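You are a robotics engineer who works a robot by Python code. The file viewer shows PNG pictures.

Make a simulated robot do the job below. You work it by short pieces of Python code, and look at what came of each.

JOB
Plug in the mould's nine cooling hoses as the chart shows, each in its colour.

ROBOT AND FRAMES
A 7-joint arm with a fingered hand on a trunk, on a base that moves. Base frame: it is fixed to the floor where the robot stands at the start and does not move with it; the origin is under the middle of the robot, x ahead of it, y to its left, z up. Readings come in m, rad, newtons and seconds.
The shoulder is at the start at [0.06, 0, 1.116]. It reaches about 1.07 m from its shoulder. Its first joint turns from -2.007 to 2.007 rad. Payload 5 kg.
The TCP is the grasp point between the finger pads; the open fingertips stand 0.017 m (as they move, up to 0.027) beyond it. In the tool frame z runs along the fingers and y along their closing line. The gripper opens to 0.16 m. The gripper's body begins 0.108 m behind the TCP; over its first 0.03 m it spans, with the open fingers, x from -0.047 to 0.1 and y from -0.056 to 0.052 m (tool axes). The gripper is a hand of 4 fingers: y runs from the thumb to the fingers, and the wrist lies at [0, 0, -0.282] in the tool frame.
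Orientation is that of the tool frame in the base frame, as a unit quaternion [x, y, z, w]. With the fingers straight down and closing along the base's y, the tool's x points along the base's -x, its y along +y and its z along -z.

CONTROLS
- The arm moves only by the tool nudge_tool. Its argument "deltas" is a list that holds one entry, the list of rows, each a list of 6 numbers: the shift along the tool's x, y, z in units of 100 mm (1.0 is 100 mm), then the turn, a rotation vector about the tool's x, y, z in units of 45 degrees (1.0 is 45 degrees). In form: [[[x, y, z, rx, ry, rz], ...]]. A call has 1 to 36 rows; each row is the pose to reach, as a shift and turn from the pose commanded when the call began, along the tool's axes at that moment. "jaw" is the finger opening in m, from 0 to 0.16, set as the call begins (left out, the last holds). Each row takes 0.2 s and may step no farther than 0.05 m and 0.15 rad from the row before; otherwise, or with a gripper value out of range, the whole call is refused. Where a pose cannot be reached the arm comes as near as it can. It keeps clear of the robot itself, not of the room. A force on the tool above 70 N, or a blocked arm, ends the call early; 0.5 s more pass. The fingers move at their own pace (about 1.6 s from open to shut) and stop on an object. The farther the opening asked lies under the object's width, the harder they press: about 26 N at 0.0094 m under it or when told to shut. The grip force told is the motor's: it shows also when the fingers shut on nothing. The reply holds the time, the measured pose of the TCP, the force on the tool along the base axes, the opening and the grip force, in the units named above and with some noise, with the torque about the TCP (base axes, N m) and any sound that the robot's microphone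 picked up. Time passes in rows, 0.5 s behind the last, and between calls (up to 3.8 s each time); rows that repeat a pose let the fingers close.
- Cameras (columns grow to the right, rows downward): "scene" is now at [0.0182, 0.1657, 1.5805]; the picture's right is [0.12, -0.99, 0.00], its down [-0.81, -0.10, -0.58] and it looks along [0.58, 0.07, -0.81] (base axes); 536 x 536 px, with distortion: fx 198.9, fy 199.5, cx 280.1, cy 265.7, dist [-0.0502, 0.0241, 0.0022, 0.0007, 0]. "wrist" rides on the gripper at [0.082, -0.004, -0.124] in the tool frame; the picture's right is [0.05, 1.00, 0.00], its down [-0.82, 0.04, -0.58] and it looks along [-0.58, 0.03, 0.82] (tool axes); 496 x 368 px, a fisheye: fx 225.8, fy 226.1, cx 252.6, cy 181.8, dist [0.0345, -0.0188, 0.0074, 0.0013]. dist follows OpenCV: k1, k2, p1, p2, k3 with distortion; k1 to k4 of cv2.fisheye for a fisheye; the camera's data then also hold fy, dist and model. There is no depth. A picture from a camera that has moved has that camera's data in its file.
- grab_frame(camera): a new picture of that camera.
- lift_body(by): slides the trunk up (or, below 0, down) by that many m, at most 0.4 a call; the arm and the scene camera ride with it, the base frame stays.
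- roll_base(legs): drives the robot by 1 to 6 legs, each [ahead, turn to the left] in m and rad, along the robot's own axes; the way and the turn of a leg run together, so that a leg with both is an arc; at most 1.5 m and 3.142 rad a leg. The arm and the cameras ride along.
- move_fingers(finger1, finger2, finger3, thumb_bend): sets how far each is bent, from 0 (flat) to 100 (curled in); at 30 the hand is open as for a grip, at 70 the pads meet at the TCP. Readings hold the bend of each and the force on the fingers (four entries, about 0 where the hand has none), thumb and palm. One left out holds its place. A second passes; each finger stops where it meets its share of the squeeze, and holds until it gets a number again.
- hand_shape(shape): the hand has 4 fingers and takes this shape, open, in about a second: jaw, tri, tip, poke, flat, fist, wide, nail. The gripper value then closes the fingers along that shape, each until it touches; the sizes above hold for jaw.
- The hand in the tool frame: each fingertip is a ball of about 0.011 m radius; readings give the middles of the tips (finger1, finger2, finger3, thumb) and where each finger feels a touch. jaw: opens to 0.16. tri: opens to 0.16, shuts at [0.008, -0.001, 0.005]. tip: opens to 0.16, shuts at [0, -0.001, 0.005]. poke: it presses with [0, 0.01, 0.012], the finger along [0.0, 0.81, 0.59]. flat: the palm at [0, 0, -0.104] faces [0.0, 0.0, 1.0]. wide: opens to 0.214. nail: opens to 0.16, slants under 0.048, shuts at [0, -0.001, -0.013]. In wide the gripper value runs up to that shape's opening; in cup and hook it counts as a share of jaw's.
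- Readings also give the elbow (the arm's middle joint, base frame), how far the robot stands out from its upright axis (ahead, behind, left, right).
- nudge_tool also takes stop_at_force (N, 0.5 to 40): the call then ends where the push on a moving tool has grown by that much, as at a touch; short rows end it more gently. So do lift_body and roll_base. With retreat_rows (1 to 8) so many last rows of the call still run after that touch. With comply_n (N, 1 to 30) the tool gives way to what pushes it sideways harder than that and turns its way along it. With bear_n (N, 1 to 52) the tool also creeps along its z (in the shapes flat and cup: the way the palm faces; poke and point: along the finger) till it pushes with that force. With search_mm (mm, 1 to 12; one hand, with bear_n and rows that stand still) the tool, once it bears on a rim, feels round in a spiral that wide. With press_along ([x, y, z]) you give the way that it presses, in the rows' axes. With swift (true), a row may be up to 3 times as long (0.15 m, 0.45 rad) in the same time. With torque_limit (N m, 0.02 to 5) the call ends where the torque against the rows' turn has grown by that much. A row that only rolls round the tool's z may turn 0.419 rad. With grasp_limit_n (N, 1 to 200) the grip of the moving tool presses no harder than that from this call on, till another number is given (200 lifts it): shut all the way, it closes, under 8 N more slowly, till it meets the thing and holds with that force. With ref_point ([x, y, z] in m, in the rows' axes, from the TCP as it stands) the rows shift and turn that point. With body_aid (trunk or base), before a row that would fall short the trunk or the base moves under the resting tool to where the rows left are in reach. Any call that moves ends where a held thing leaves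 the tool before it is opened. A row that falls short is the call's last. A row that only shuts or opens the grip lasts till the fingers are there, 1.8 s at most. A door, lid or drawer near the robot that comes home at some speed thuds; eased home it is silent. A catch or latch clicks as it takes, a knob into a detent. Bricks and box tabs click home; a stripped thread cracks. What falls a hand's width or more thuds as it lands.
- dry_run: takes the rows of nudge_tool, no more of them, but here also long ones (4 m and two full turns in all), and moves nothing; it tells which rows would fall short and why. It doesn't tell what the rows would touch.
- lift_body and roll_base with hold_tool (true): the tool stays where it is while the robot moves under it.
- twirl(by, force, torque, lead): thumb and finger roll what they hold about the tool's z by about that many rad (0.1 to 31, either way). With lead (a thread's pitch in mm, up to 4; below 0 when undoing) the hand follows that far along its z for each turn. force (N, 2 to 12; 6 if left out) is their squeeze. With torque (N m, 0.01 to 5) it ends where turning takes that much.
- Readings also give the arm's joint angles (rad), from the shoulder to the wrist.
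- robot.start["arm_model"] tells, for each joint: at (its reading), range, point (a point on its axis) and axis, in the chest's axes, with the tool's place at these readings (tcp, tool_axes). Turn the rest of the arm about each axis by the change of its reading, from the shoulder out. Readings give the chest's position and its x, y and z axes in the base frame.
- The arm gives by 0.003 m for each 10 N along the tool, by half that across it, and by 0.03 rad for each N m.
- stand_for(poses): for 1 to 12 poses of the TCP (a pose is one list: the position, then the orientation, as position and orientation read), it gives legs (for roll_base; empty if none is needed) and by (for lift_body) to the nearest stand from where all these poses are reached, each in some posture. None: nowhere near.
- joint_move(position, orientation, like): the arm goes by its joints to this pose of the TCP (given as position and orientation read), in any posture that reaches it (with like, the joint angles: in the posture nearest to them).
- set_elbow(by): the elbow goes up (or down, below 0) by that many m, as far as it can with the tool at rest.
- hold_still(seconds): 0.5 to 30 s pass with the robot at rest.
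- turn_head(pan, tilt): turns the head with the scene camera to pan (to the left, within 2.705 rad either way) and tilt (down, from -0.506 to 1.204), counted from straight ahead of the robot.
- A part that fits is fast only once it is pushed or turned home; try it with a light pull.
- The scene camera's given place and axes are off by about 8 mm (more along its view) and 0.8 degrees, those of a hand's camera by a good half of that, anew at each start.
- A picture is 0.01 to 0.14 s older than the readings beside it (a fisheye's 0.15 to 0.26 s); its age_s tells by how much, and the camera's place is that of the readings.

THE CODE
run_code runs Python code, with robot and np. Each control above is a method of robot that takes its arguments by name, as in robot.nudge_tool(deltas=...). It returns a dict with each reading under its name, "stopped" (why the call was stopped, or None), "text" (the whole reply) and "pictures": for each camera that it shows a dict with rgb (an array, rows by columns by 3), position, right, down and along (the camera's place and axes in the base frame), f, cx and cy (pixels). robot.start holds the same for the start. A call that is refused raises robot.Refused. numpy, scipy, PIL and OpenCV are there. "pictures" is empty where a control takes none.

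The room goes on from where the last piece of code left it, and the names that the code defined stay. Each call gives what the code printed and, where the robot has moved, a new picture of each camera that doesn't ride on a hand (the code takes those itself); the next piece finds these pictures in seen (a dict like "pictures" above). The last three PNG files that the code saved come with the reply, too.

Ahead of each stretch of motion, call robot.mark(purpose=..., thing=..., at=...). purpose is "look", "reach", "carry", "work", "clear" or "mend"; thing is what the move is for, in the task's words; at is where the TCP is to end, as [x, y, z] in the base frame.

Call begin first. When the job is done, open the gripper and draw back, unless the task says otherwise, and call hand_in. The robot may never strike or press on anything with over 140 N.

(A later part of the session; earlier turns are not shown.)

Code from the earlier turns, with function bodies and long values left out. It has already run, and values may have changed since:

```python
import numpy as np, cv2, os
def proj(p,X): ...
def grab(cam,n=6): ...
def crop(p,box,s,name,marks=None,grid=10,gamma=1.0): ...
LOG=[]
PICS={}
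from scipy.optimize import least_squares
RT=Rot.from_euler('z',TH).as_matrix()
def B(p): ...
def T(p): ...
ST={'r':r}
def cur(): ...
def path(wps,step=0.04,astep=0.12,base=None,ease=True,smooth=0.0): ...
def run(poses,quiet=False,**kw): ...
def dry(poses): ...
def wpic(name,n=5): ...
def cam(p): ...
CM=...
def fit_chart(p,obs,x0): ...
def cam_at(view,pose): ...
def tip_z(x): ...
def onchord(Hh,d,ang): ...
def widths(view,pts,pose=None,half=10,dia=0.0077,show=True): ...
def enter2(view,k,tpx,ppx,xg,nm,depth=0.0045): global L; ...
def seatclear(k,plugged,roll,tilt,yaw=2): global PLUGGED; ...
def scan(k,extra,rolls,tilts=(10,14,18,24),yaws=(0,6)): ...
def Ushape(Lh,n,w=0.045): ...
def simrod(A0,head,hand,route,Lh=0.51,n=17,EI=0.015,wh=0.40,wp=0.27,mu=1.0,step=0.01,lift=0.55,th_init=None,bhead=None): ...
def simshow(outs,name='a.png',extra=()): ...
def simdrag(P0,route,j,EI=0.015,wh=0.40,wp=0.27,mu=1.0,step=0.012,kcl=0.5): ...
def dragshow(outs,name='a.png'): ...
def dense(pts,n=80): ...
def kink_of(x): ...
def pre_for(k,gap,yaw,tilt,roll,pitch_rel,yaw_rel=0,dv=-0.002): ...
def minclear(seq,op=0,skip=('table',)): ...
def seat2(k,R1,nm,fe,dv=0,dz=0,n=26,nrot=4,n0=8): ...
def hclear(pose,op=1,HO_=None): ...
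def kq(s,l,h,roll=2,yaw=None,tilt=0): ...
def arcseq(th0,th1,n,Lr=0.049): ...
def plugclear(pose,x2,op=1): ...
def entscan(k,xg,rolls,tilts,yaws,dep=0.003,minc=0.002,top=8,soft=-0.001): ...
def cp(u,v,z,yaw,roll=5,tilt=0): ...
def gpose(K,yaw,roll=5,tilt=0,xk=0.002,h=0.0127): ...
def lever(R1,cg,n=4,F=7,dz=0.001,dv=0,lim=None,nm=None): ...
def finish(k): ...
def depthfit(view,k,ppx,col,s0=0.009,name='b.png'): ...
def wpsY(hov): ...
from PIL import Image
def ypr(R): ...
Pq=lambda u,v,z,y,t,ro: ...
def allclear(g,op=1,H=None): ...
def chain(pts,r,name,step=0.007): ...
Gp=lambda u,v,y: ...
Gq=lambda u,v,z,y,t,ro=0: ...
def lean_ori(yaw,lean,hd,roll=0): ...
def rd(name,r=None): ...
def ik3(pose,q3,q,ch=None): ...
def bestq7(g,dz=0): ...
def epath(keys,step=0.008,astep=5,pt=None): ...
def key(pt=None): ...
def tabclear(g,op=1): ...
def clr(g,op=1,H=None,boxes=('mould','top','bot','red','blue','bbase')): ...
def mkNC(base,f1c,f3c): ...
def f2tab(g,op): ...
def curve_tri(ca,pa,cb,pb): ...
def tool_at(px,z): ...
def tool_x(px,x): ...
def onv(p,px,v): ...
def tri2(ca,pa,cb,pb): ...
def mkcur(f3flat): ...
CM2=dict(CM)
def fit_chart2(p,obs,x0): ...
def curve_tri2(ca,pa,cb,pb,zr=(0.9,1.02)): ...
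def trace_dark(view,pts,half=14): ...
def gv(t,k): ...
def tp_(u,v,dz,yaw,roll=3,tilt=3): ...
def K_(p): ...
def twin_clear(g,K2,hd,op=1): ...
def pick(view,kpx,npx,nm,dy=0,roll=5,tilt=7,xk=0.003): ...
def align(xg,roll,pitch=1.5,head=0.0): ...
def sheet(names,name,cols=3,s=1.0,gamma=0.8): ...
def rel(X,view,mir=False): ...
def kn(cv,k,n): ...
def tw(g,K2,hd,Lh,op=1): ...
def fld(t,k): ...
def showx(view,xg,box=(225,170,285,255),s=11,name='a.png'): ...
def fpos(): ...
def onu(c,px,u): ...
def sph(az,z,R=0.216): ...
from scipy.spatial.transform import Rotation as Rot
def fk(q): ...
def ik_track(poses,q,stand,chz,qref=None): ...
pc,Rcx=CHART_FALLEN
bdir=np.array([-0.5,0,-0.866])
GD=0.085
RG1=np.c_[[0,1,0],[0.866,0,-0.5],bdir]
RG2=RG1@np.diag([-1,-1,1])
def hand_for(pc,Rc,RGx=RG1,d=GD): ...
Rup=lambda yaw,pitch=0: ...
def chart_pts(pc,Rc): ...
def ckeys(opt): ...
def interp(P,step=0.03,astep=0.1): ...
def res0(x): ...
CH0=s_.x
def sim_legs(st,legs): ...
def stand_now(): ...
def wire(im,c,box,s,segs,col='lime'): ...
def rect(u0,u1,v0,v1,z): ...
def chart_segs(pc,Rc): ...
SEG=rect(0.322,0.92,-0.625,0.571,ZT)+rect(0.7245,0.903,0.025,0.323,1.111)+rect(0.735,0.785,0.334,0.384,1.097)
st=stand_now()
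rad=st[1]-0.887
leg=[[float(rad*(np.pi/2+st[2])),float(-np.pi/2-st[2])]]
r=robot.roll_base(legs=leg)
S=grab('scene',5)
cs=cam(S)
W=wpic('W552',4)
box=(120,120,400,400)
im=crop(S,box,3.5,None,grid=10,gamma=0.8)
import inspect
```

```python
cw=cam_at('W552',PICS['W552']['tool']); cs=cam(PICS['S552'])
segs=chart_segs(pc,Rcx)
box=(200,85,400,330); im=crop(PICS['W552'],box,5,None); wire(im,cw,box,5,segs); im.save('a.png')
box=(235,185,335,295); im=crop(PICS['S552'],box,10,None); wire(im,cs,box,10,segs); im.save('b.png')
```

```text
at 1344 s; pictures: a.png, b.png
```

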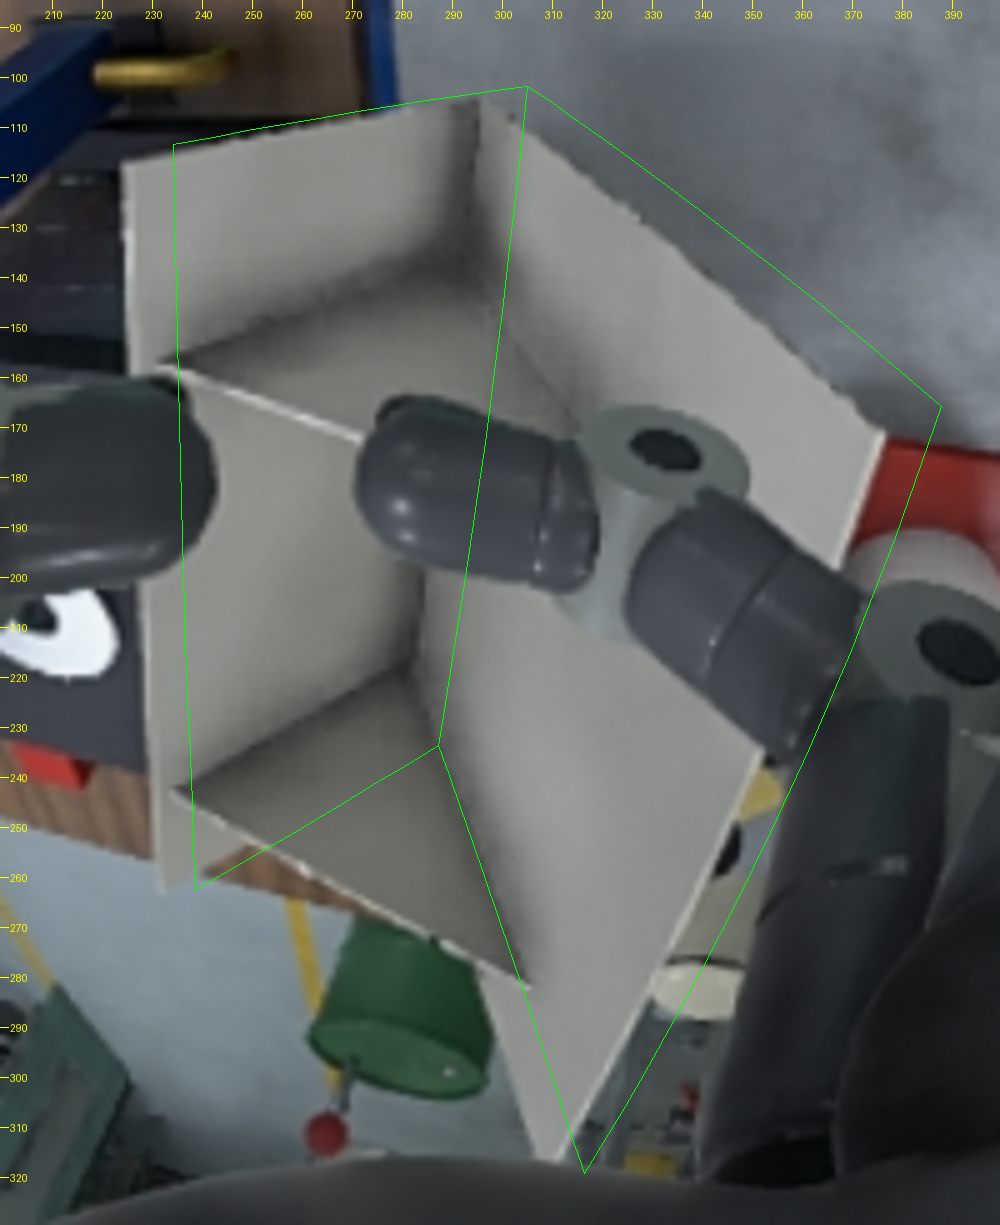

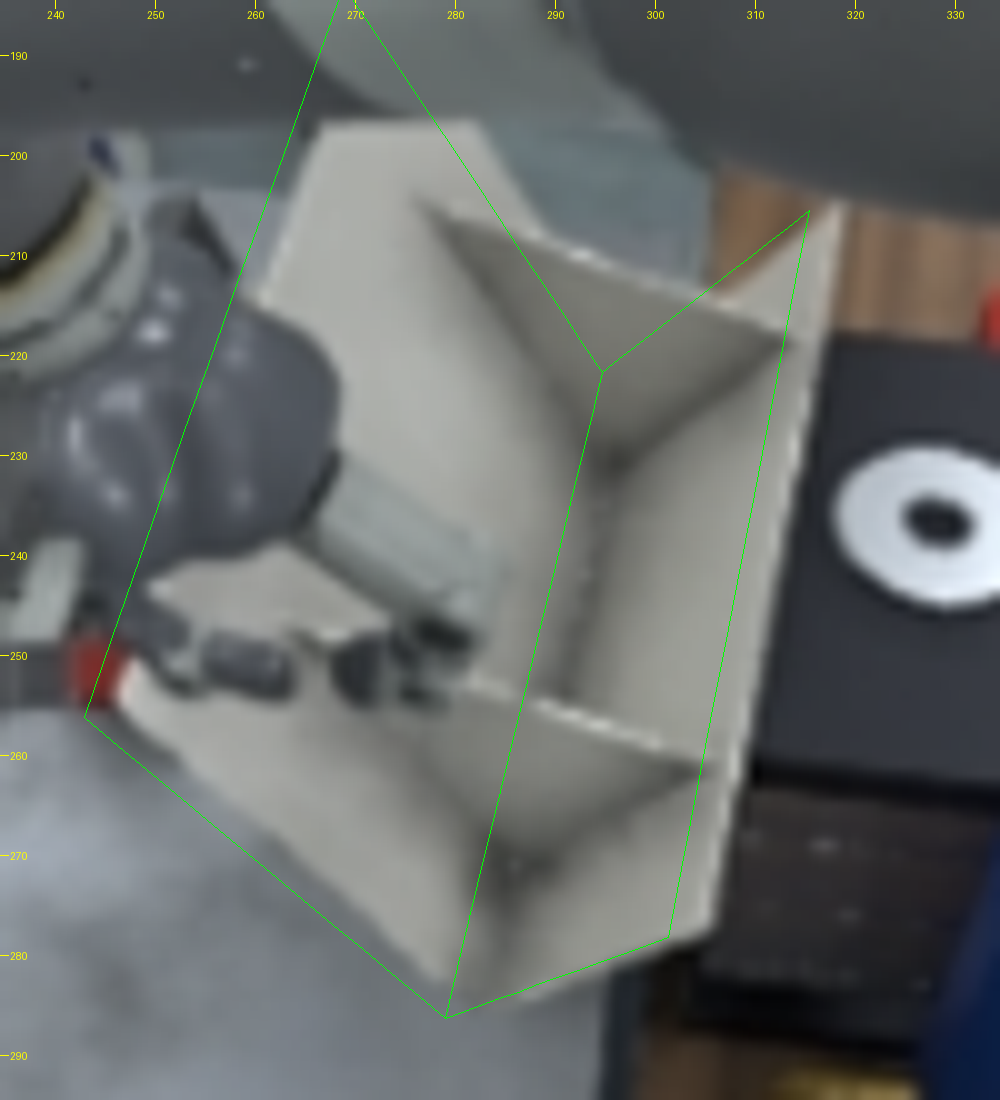

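```python
obsW={'TR':(376,170.8),'BR':(296,104.3),'FR':(224.2,117.2),'FL':(231.5,263.5),'TL':(309,320),'RTL':(305.5,281.7)}
obsS={'TR':(246,254.5),'BR':(281.5,285.7),'FR':(305.7,277.5),'FL':(319,204),'RTL':(275.5,204)}
def resj(x,W=True,S=True):
    R=Rot.from_rotvec(x[3:6]).as_matrix(); out=[]
    if W: out+=[proj(cw,x[:3]+R@np.array(CM2[k]))-uv for k,uv in obsW.items()]
    if S: out+=[proj(cs,x[:3]+R@np.array(CM2[k]))-uv for k,uv in obsS.items()]
    return np.concatenate(out)
x0=np.r_[pc,Rot.from_matrix(Rcx).as_rotvec()]
FITS={}
for nm,(W_,S_) in dict(W=(1,0),S=(0,1),J=(1,1)).items():
    s=least_squares(resj,x0,args=(W_,S_)); R=Rot.from_rotvec(s.x[3:]).as_matrix(); FITS[nm]=(s.x[:3],R)
    print(nm,T(s.x[:3]),Rot.from_matrix(RT.T@R).as_euler('ZYX',degrees=True),s.fun.round(1))
    print({k:T(s.x[:3]+R@np.array(v)).round(3) for k,v in CM2.items()})
    print('G',T(hand_for(s.x[:3],R,RG2)[0]),ypr(hand_for(s.x[:3],R,RG2)[1]))
p_,R_=FITS['J']; segs=chart_segs(p_,R_)
box=(200,85,400,330); im=crop(PICS['W552'],box,5,None); wire(im,cw,box,5,segs); im.save('a.png')
box=(235,185,335,295); im=crop(PICS['S552'],box,10,None); wire(im,cs,box,10,segs); im.save('b.png')
```

```text
W [1.1381 0.1864 1.2318] [157.9821 -57.9228  18.2048] [-0.2 -0.  -0.2 -0.2  0.2  0.  -0.4 -0.  -0.5 -0.6  1.1  0.9]
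{'TL': array([ 1.115, -0.021,  1.267]), 'TR': array([1.162, 0.394, 1.197]), 'BL': array([ 0.962, -0.048,  1.006]), 'BR': array([1.009, 0.367, 0.935]), 'FL': array([ 0.865, -0.01 ,  1.169]), 'FR': array([0.912, 0.406, 1.099]), 'RTR': array([1.117, 0.305, 1.159]), 'RTL': array([1.089, 0.056, 1.201])}
G [1.0954 0.1788 1.1587] [-101.8   10.9  -28.8]
S [1.1388 0.1919 1.2377] [159.7089 -57.1052  16.7702] [ 0.2  0.1  0.7  0.3 -0.6 -0.1  0.   0.7 -0.3 -1. ]
{'TL': array([ 1.117, -0.016,  1.271]), 'TR': array([1.161, 0.4  , 1.204]), 'BL': array([ 0.969, -0.043,  1.007]), 'BR': array([1.014, 0.374, 0.94 ]), 'FL': array([ 0.869, -0.006,  1.168]), 'FR': array([0.913, 0.41 , 1.102]), 'RTR': array([1.118, 0.311, 1.165]), 'RTL': array([1.092, 0.061, 1.205])}
G [1.0976 0.1845 1.1637] [-100.9   10.2  -27.9]
J [1.1382 0.1872 1.2327] [158.3502 -57.7432  17.8924] [-0.1  0.   0.2 -0.5  0.2 -0.2 -0.1 -0.2 -0.4 -0.5  1.3  1.   0.6  0.2  1.5 -0.2 -0.4 -0.5  0.6  0.4  0.2 -0.9]
{'TL': array([ 1.115, -0.021,  1.267]), 'TR': array([1.161, 0.395, 1.198]), 'BL': array([ 0.964, -0.048,  1.005]), 'BR': array([1.01 , 0.368, 0.936]), 'FL': array([ 0.866, -0.009,  1.168]), 'FR': array([0.912, 0.406, 1.099]), 'RTR': array([1.118, 0.306, 1.16 ]), 'RTL': array([1.09 , 0.057, 1.202])}
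G [1.0959 0.1797 1.1593] [-101.6   10.8  -28.6]
at 1344 s; pictures: a.png, b.png
```

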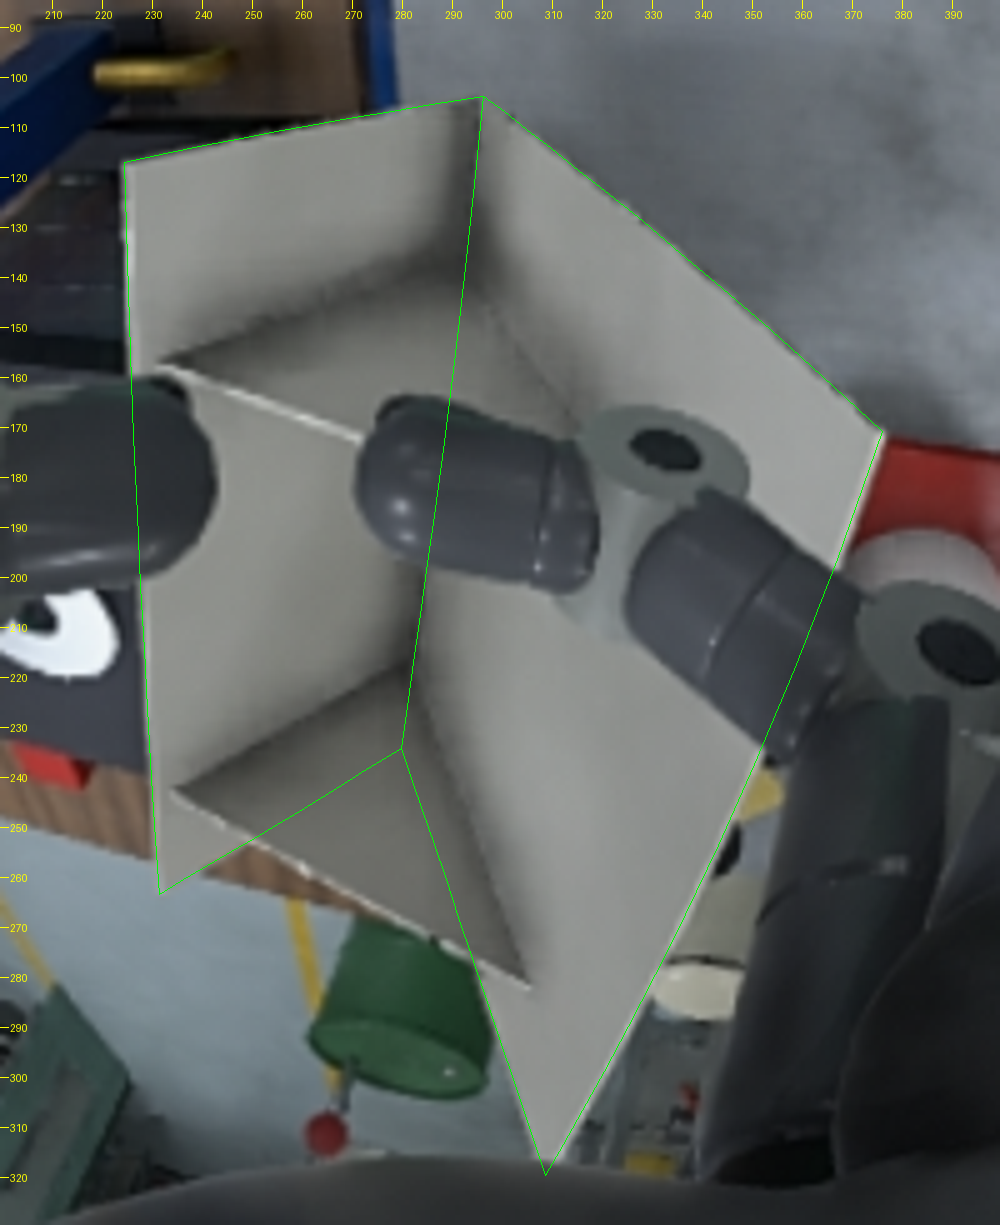

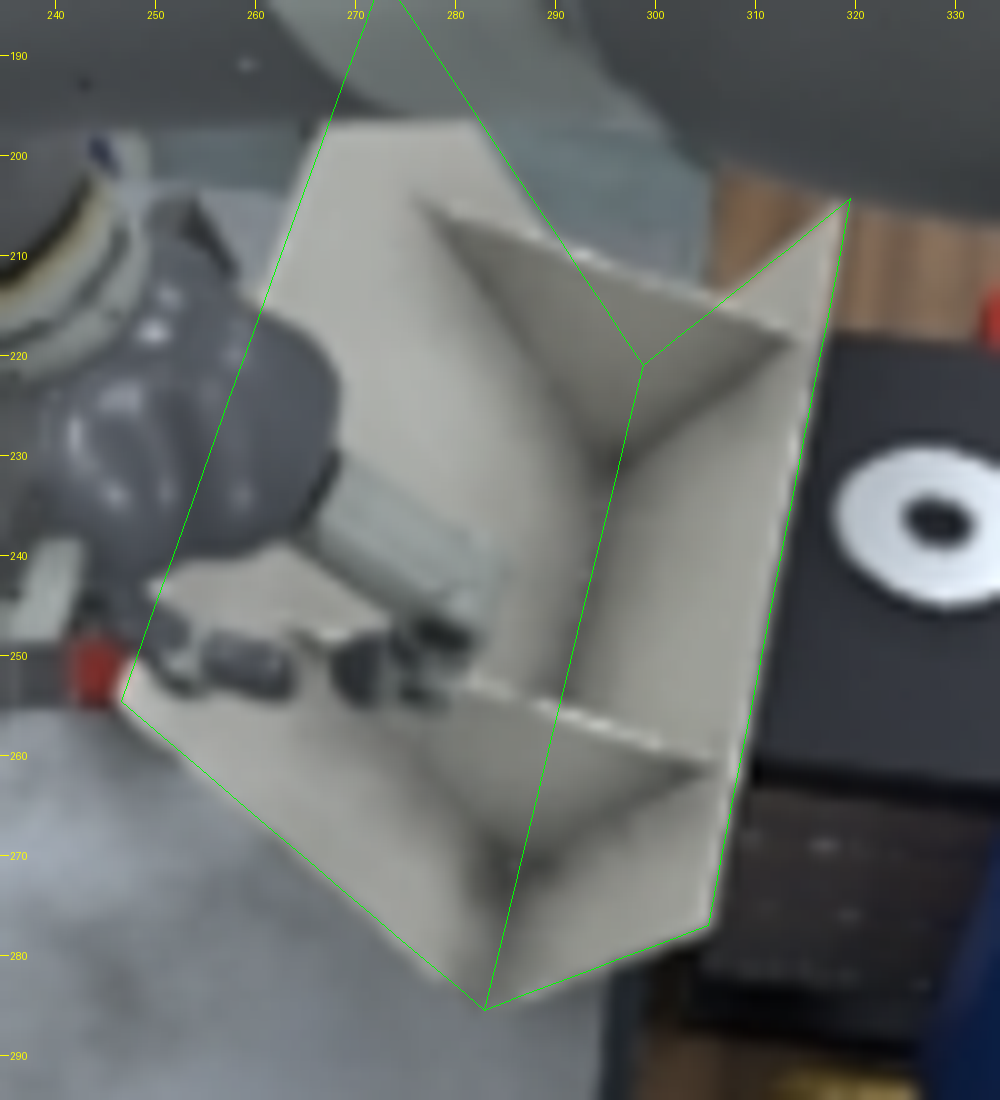

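```python
pc_old,Rcx_old=pc,Rcx
pc,Rcx=FITS['J']
print([k for k in PICS if k.startswith('S')])
print([k for k in PICS if k.startswith('W')][-15:])
box=(350,130,496,300); crop(PICS['W552'],box,6,'a.png',gamma=0.8)
```

```text
['S0', 'S1', 'S2', 'S3', 'S4', 'S5', 'S6', 'S7', 'S8', 'S9', 'S10', 'S11', 'S12', 'S13', 'S14', 'S15', 'S16', 'S17', 'S18', 'S19', 'S20', 'S21', 'S22', 'S23', 'S24', 'S25', 'S26', 'S263', 'S282', 'S294', 'S317', 'S328', 'S334', 'S336', 'S337', 'S338', 'S348', 'S349', 'S364', 'S390', 'S392', 'S395', 'S396', 'S400', 'S401', 'S402', 'S403', 'S405', 'S414', 'S424', 'S432', 'S436', 'S437', 'S500', 'S512', 'S526', 'S531', 'S532', 'S533', 'S534', 'S536', 'S537', 'S538', 'S539', 'S548', 'S550', 'S551', 'S552']
['W537', 'W538', 'W539', 'W540', 'W541', 'W542', 'W543', 'W544', 'W545', 'W546', 'W547', 'W548', 'W549', 'W550', 'W552']
at 1344 s; pictures: a.png
```

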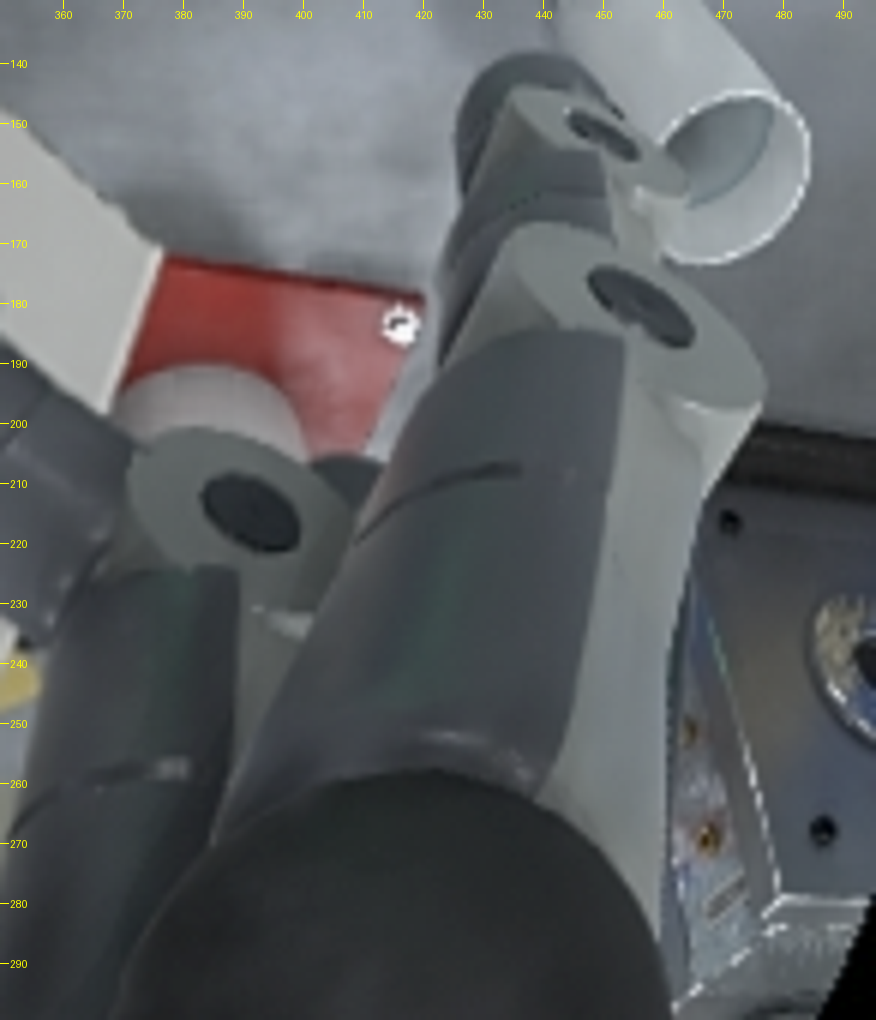

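```python
ims=[]
for k in ['S0','S1','S5','S26','S550','S551']:
    c=cam(PICS[k]); q=proj(c,B([1.15,0.15,1.0])); print(k,q,T(c['position']))
    box=(q[0]-45,q[1]-45,q[0]+45,q[1]+45); box=[int(b) for b in box]
    im=crop(PICS[k],box,5.5,None,gamma=0.8); wire(im,c,box,5.5,chart_segs(pc,Rcx)); ims.append(im)
out=Image.new('RGB',(495*3,495*2))
for i,im in enumerate(ims): out.paste(im,((i%3)*495,(i//3)*495))
out.save('a.png')
```

```text
S0 [222.4738 172.8636] [0.0825 0.1488 1.5786]
S1 [230.5666 208.405 ] [0.0826 0.1489 1.8175]
S5 [225.8548 187.5981] [0.0827 0.1493 1.6687]
S26 [225.9403 187.9722] [0.0827 0.1493 1.6712]
S550 [226.0109 188.4827] [0.0823 0.1487 1.6744]
S551 [523.3621 302.676 ] [0.6361 1.2444 1.8281]
at 1344 s; pictures: a.png
```

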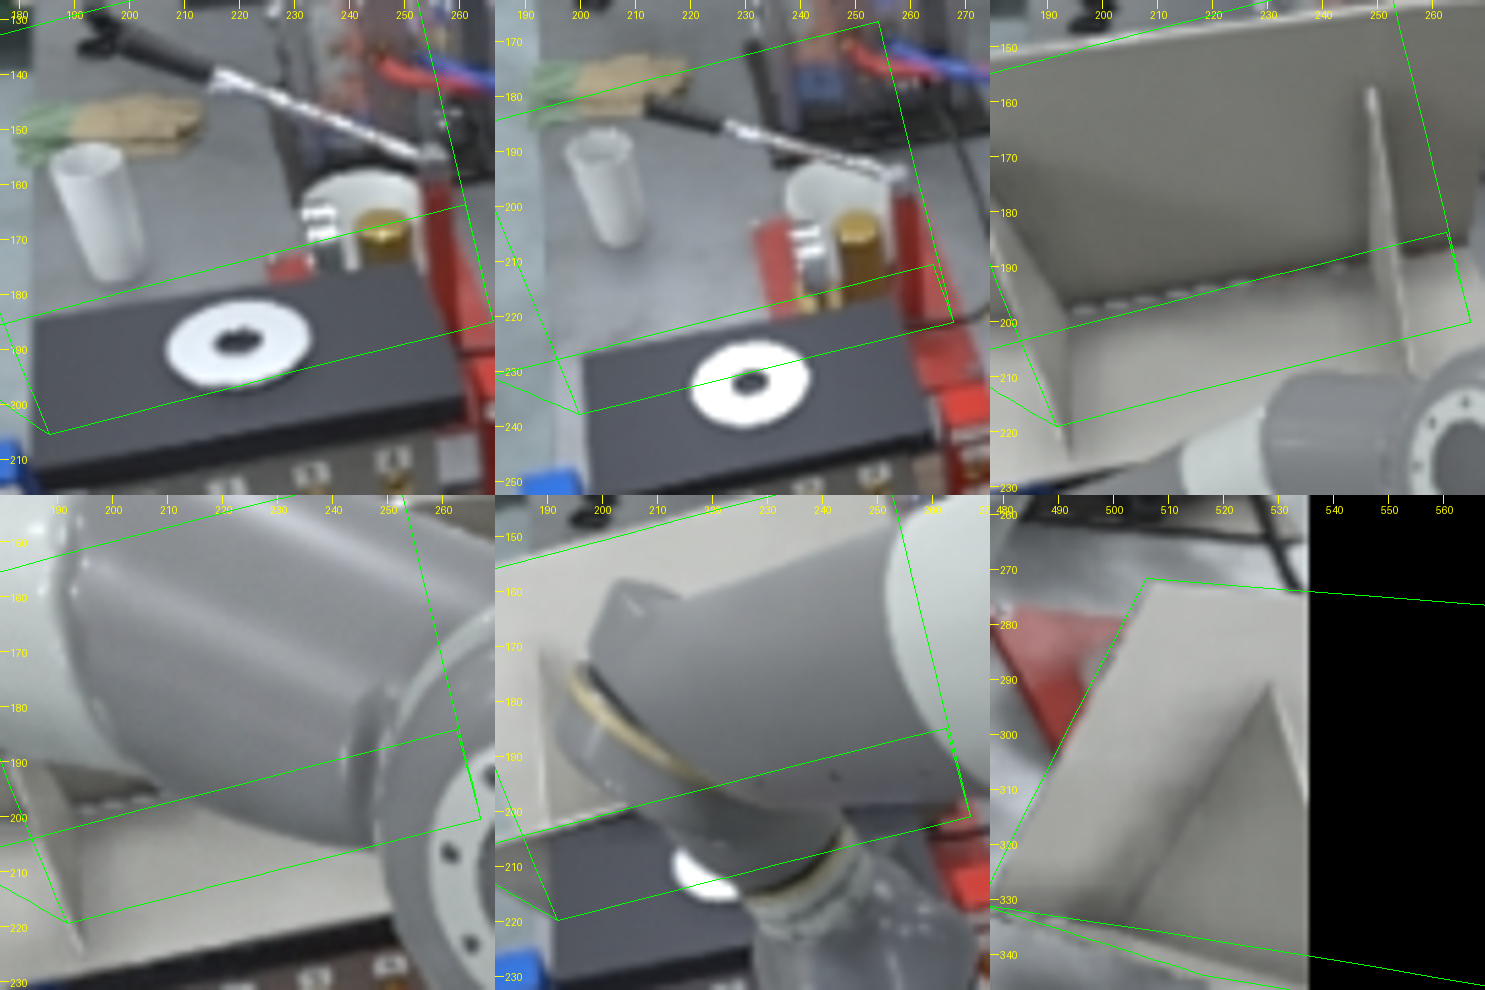

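```python
a=crop(PICS['S0'],(175,115,285,205),9,None,gamma=0.8); b=crop(PICS['S1'],(180,155,290,245),9,None,gamma=0.8)
a.save('a.png'); b.save('b.png')
```

```text
at 1344 s; pictures: a.png, b.png
```

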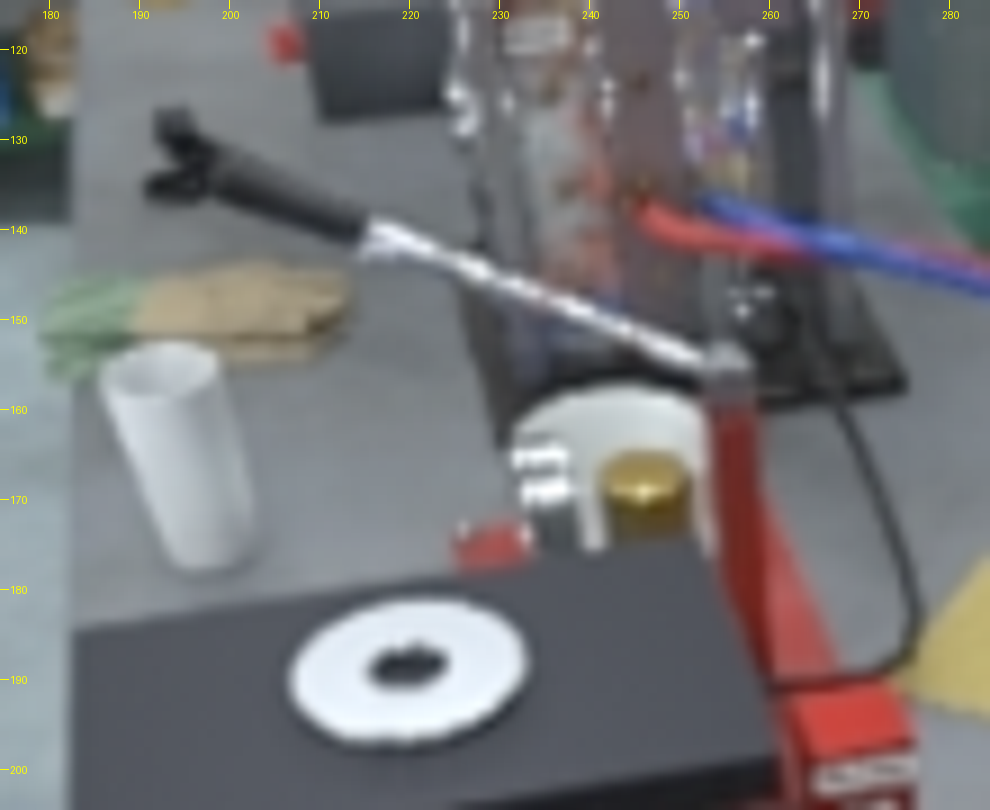

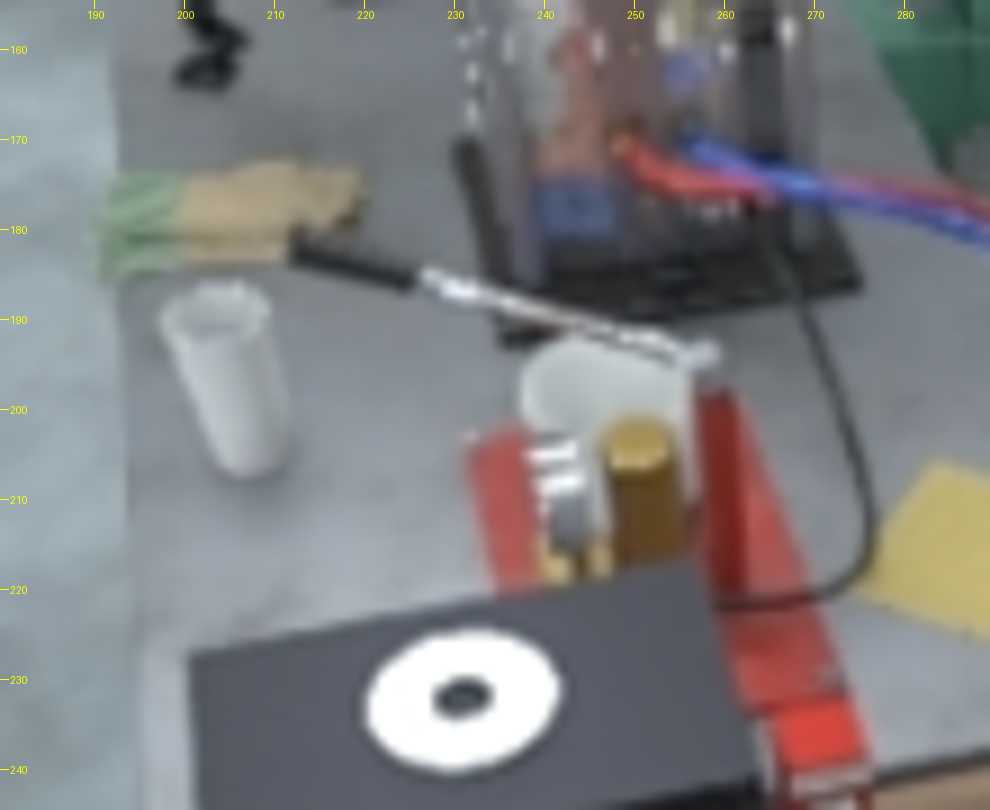

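```python
c0,c1=cam(PICS['S0']),cam(PICS['S1'])
FX={}
for nm,a,b in [('tip',(198,133.3),(211.7,182)),('junc',(215,140.7),(225.7,185.5)),('piv',(255,154),(257.5,194)),('brass',(246,167),(250.3,203.5)),('gauge1',(234.5,165),(241,205)),('gauge2',(235,168.7),(241.5,208)),('corner',(225,174),(231.5,203.5)),('cup',(192.3,155.5),(203.5,188.8)),('wtop',(244,157.3),(247.5,191.5))]:
    p,e=tri2(c0,a,c1,b); FX[nm]=p; loc=Rcx.T@(B(p)-pc); print(nm,p,e,'board: along edge %.3f depth %.3f normal(back+) %.3f'%(loc[1],loc@bdir,loc@np.array([0.866,0,-0.5])))
segs=[(FX['tip'],FX['piv'])]
box=(200,85,496,368); im=crop(PICS['W552'],box,4,None,marks=proj(cw,np.array([B(v) for v in FX.values()]))); wire(im,cw,box,4,segs,'red'); im.save('a.png')
box=(195,165,335,295); im=crop(PICS['S552'],box,8,None,marks=proj(cs,np.array([B(v) for v in FX.values()]))); wire(im,cs,box,8,segs,'red'); im.save('b.png')
```

```text
tip [1.1267 0.2166 1.2101] 0.0005 board: along edge -0.031 depth 0.023 normal(back+) 0.004
junc [1.1472 0.1493 1.1638] 0.0027 board: along edge 0.025 depth 0.058 normal(back+) -0.047
piv [ 1.1254 -0.0297  1.0878] 0.0053 board: along edge 0.190 depth 0.151 normal(back+) -0.097
brass [1.1366 0.0217 1.0203] 0.0019 board: along edge 0.128 depth 0.199 normal(back+) -0.129
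gauge1 [1.0609 0.0858 1.0786] 0.0021 board: along edge 0.083 depth 0.180 normal(back+) -0.025
gauge2 [1.0495 0.0869 1.066 ] 0.0015 board: along edge 0.081 depth 0.197 normal(back+) -0.021
corner [1.3882 0.1353 0.8605] 0.0005 board: along edge -0.038 depth 0.201 normal(back+) -0.402
cup [1.4644 0.3092 0.9717] 0.0014 board: along edge -0.198 depth 0.052 normal(back+) -0.384
wtop [1.3206 0.0063 0.9849] 0.0063 board: along edge 0.117 depth 0.139 normal(back+) -0.307
at 1344 s; pictures: a.png, b.png
```

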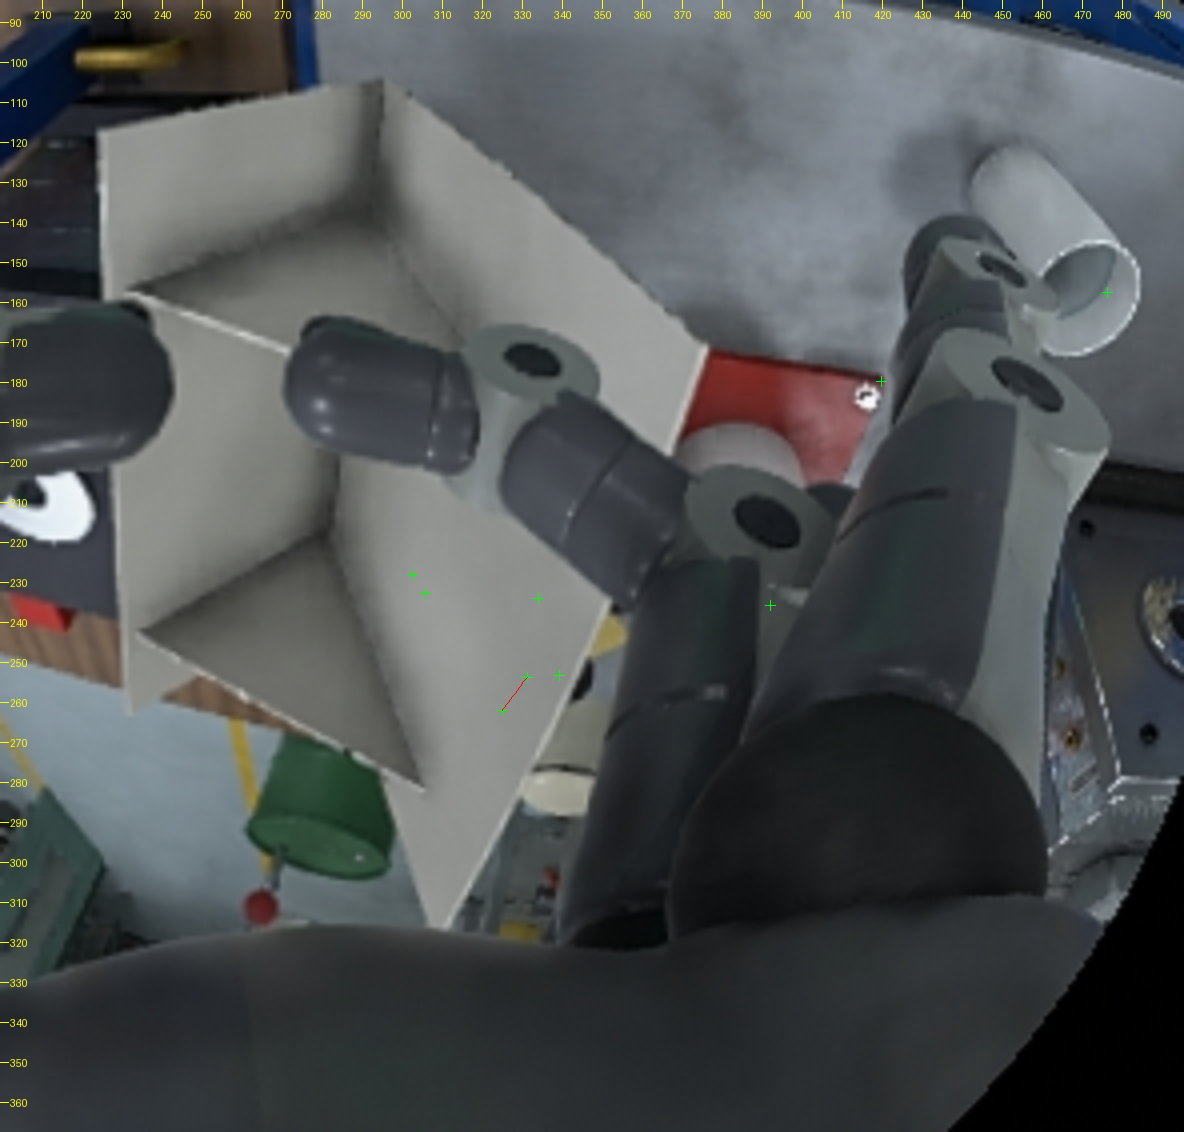

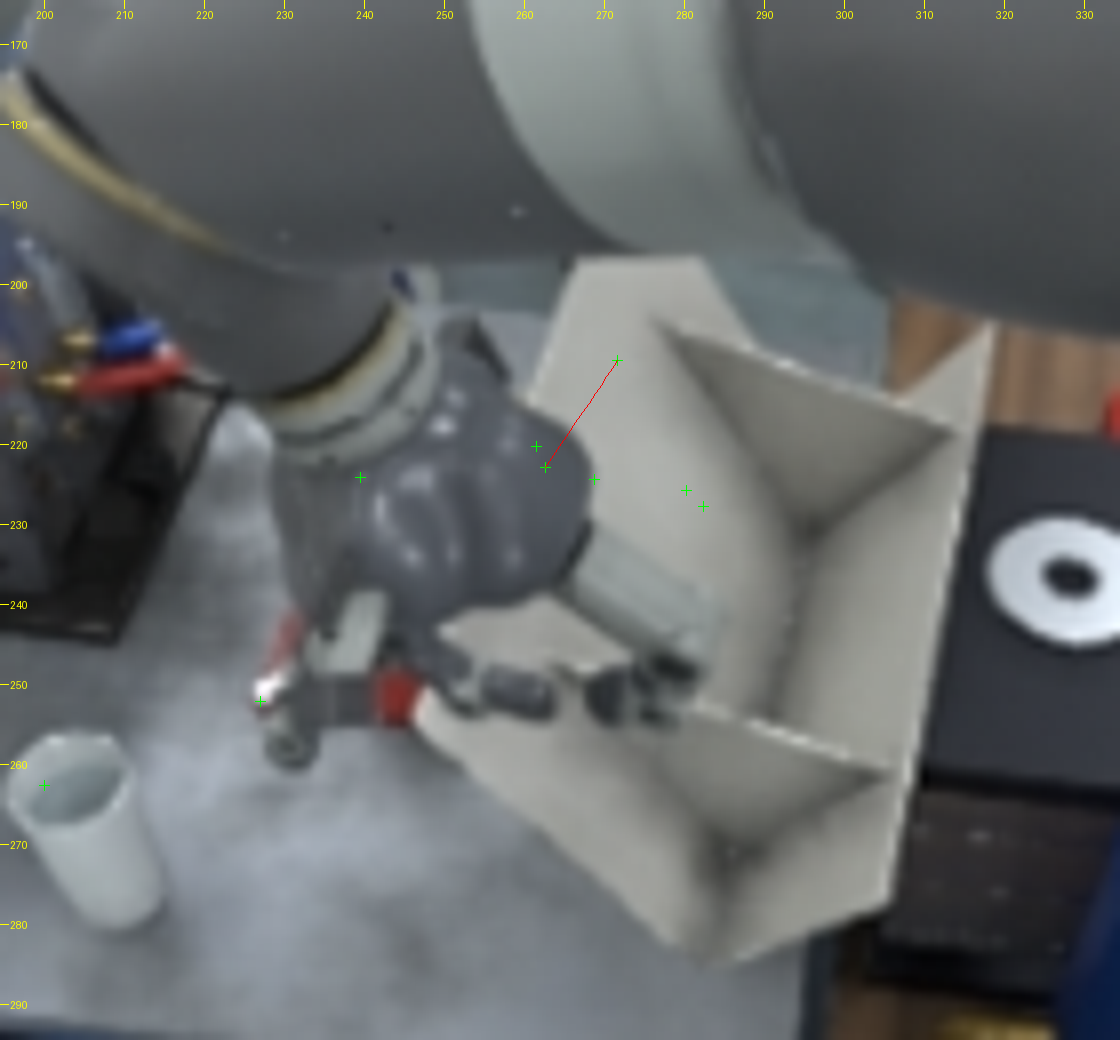

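```python
nrm=np.array([0.866,0,-0.5])
def grip_pose(along,d,n=0.0,p=None,R=None):
    p=pc if p is None else p; R=Rcx if R is None else R
    return (p+R@(bdir*d+np.array([0,along,0])+nrm*n),R@RG2)
pre=grip_pose(-0.115,-0.035)
print(T(pre[0]),ypr(pre[1]))
P=path([pre],step=0.035,astep=0.1)
d=dry(P+path([grip_pose(-0.10,0.1)],base=pre)); print(d['text'])
if 'short' not in d['text'] or 'no row' in d['text'].lower():
    robot.mark(purpose='mend',thing='chart',at=[float(x) for x in pre[0]])
    r=robot.hand_shape(shape='jaw'); ST['r']=r; LOG.append(r['text'])
    r=run(P+[pre]*2,jaw=0.08)
    wpic('W553'); PICS['S553']=grab('scene')
    Image.fromarray(PICS['W553']['rgb']).resize((1488,1104),Image.LANCZOS).save('a.png')
```

```text
[1.1682 0.3031 1.244 ] [-101.6   10.8  -28.6]
every row is in reach
fingertips at the last pose, as now bent (base frame): [[1.009, 0.74, 1.076], [0.925, 0.692, 1.13], [1.026, 0.683, 1.086], [0.891, 0.685, 1.15]]
t 1347.3 uvz [1.1675 0.3038 1.241 ] F(uvz) [-0.4 -0.5 -0.5] Tq [ 0.01  0.03 -0.03] gap 0.0789 grip 0.0 stop None
   q [-0.602, 0.92, 0.351, 1.005, -1.326, 2.0, -1.108] elbow [1.007 0.569 1.571] chest z 1.3651
   >> joints allow a turn about the tool's z of: [4.189, -1.92]
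   >> stops so far: 1, the hardest at 97 N
at 1347 s; pictures: scene, a.png
```

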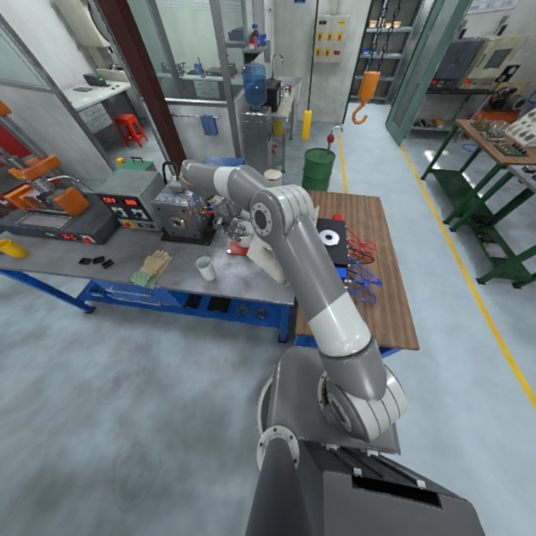

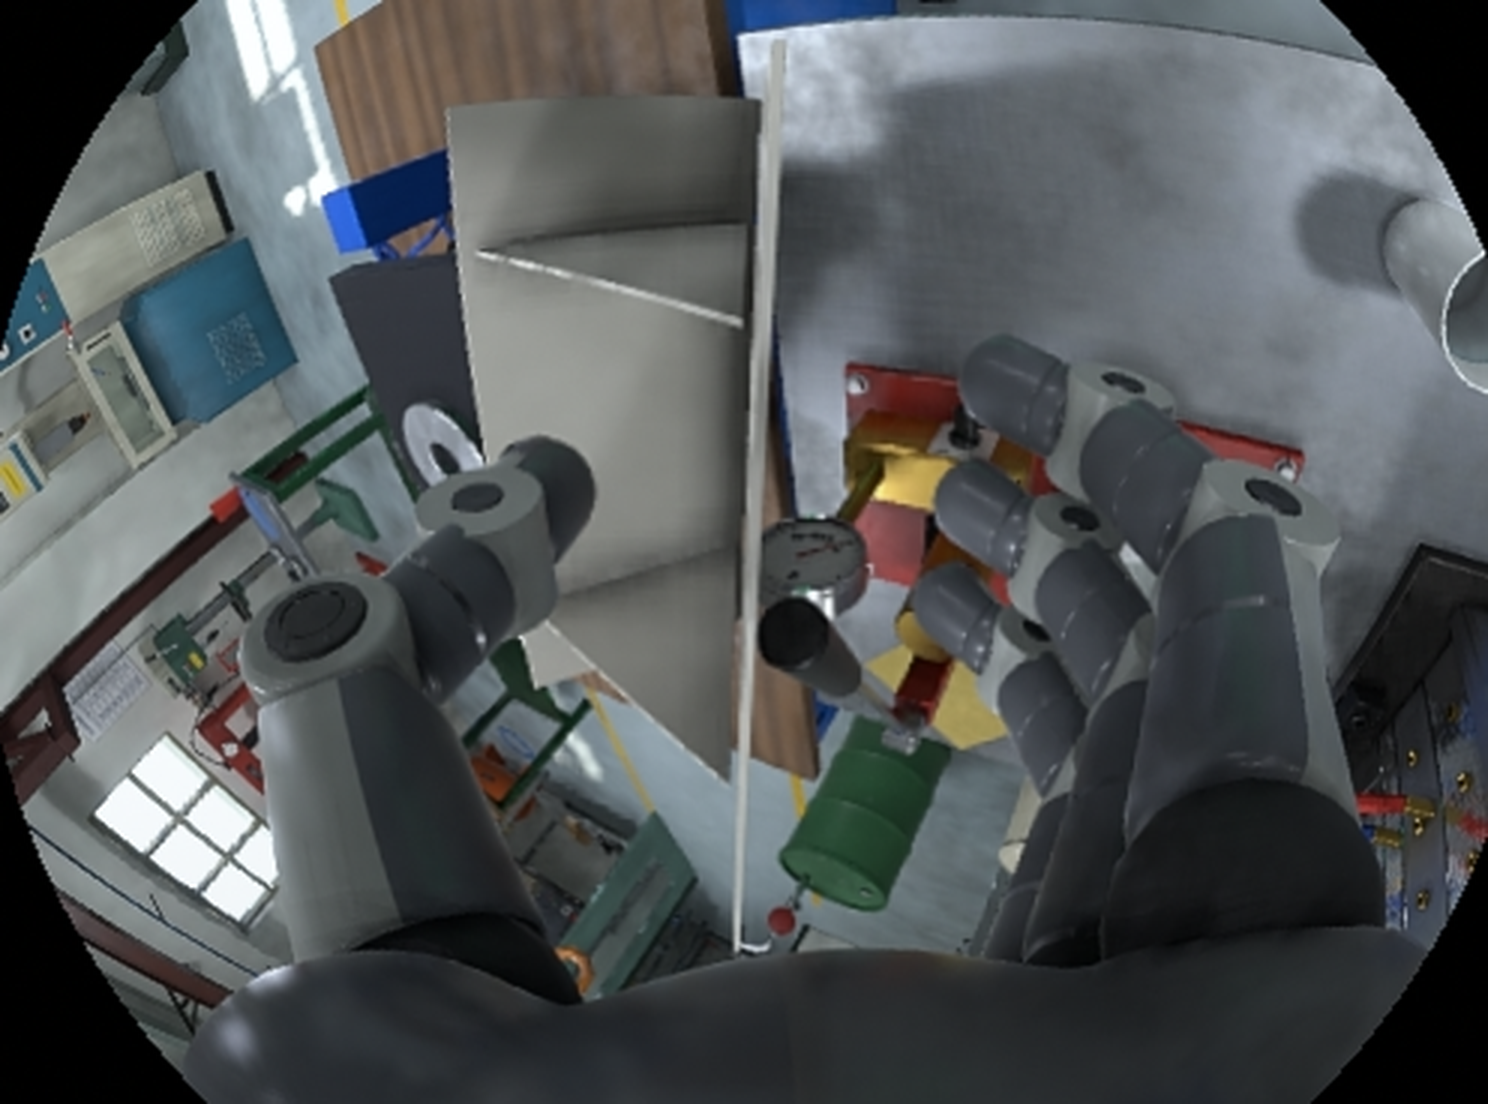

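```python
cw3=cam_at('W553',PICS['W553']['tool'])
def bl(p):
    loc=Rcx.T@(B(p)-pc); return np.array([loc[1],loc@bdir,loc@nrm]).round(4)
for nm,a,c,b in [('tip',(264,211.2),c1,(211.7,182)),('tip',(264,211.2),c0,(198,133.3)),('junc',(279,225),c1,(225.7,185.5)),('piv',(300.5,246),c1,(257.5,194)),('gauge',(270,183),c1,(241,205)),('gauge',(270,183),c0,(234.5,165))]:
    p,e=tri2(cw3,a,c,b); print(nm,p,e,bl(p),'dist',np.linalg.norm(B(p)-cw3['position']).round(3))
segs=chart_segs(pc,Rcx)
box=(130,0,370,330); im=crop(PICS['W553'],box,4,None,marks=proj(cw3,np.array([pc+Rcx@np.array(CM2[k]) for k in ('RTR','RTL')])),gamma=0.8); wire(im,cw3,box,4,segs); im.save('a.png')
print(ST['r']['text'])
```

```text
tip [1.1448 0.2165 1.2014] 0.0043 [-0.0346  0.0211 -0.0155] dist 0.241
tip [1.1464 0.2172 1.2036] 0.0012 [-0.0351  0.0183 -0.0157] dist 0.238
junc [1.1433 0.1479 1.1663] 0.0004 [ 0.0271  0.0582 -0.0431] dist 0.313
piv [ 1.1454 -0.031   1.0756] 0.0028 [ 0.1874  0.1513 -0.1198] dist 0.507
gauge [1.075  0.0959 1.057 ] 0.0273 [ 0.0676  0.1911 -0.0458] dist 0.439
gauge [1.0747 0.0954 1.0601] 0.0314 [ 0.0687  0.1886 -0.0441] dist 0.438
time: 1347.3
position: [0.956, 0.7358, 1.241]
orientation: [0.593, 0.763, -0.244, -0.087]
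force: [0.4, -0.3, 0.3]
mean force: [-0.19, -0.61, -0.49]
wrist_torque: [0.0, 0.03, -0.03]
finger_gap: 0.0789
grasp_force: 0.0
shape: jaw
bend: [50.0, 50.0, 50.0, 50.0]
finger forces: [0.0, 0.0, 0.1, 0.1, 0.0, 0.0]
fingertips: [[0.0296, 0.0501, 0.0063], [-0.0002, 0.0496, 0.0061], [-0.0303, 0.0503, 0.0061], [0.0005, -0.0519, 0.0041]]
joint angles: [-0.602, 0.92, 0.351, 1.005, -1.326, 2.0, -1.108]
elbow: [0.7046, 0.9172, 1.571]
joints allow a turn about the tool's z of: [4.189, -1.92]
trunk travel left (down, up): [-0.975, 0.015]
robot x, y, heading: [0.3914, 1.1377, -1.16]
stands out: [0.647, 0.302, 0.561, 0.345]
chest position: [0.3923, 1.133, 1.3651]
chest axes: [[0.402, -0.9156, -0.0002], [0.9156, 0.402, -0.0004], [0.0004, 0.0, 1.0]]
head pan, tilt: [0.117, 0.953]
stops so far: 1, the hardest at 97 N
at 1347 s; pictures: a.png
```

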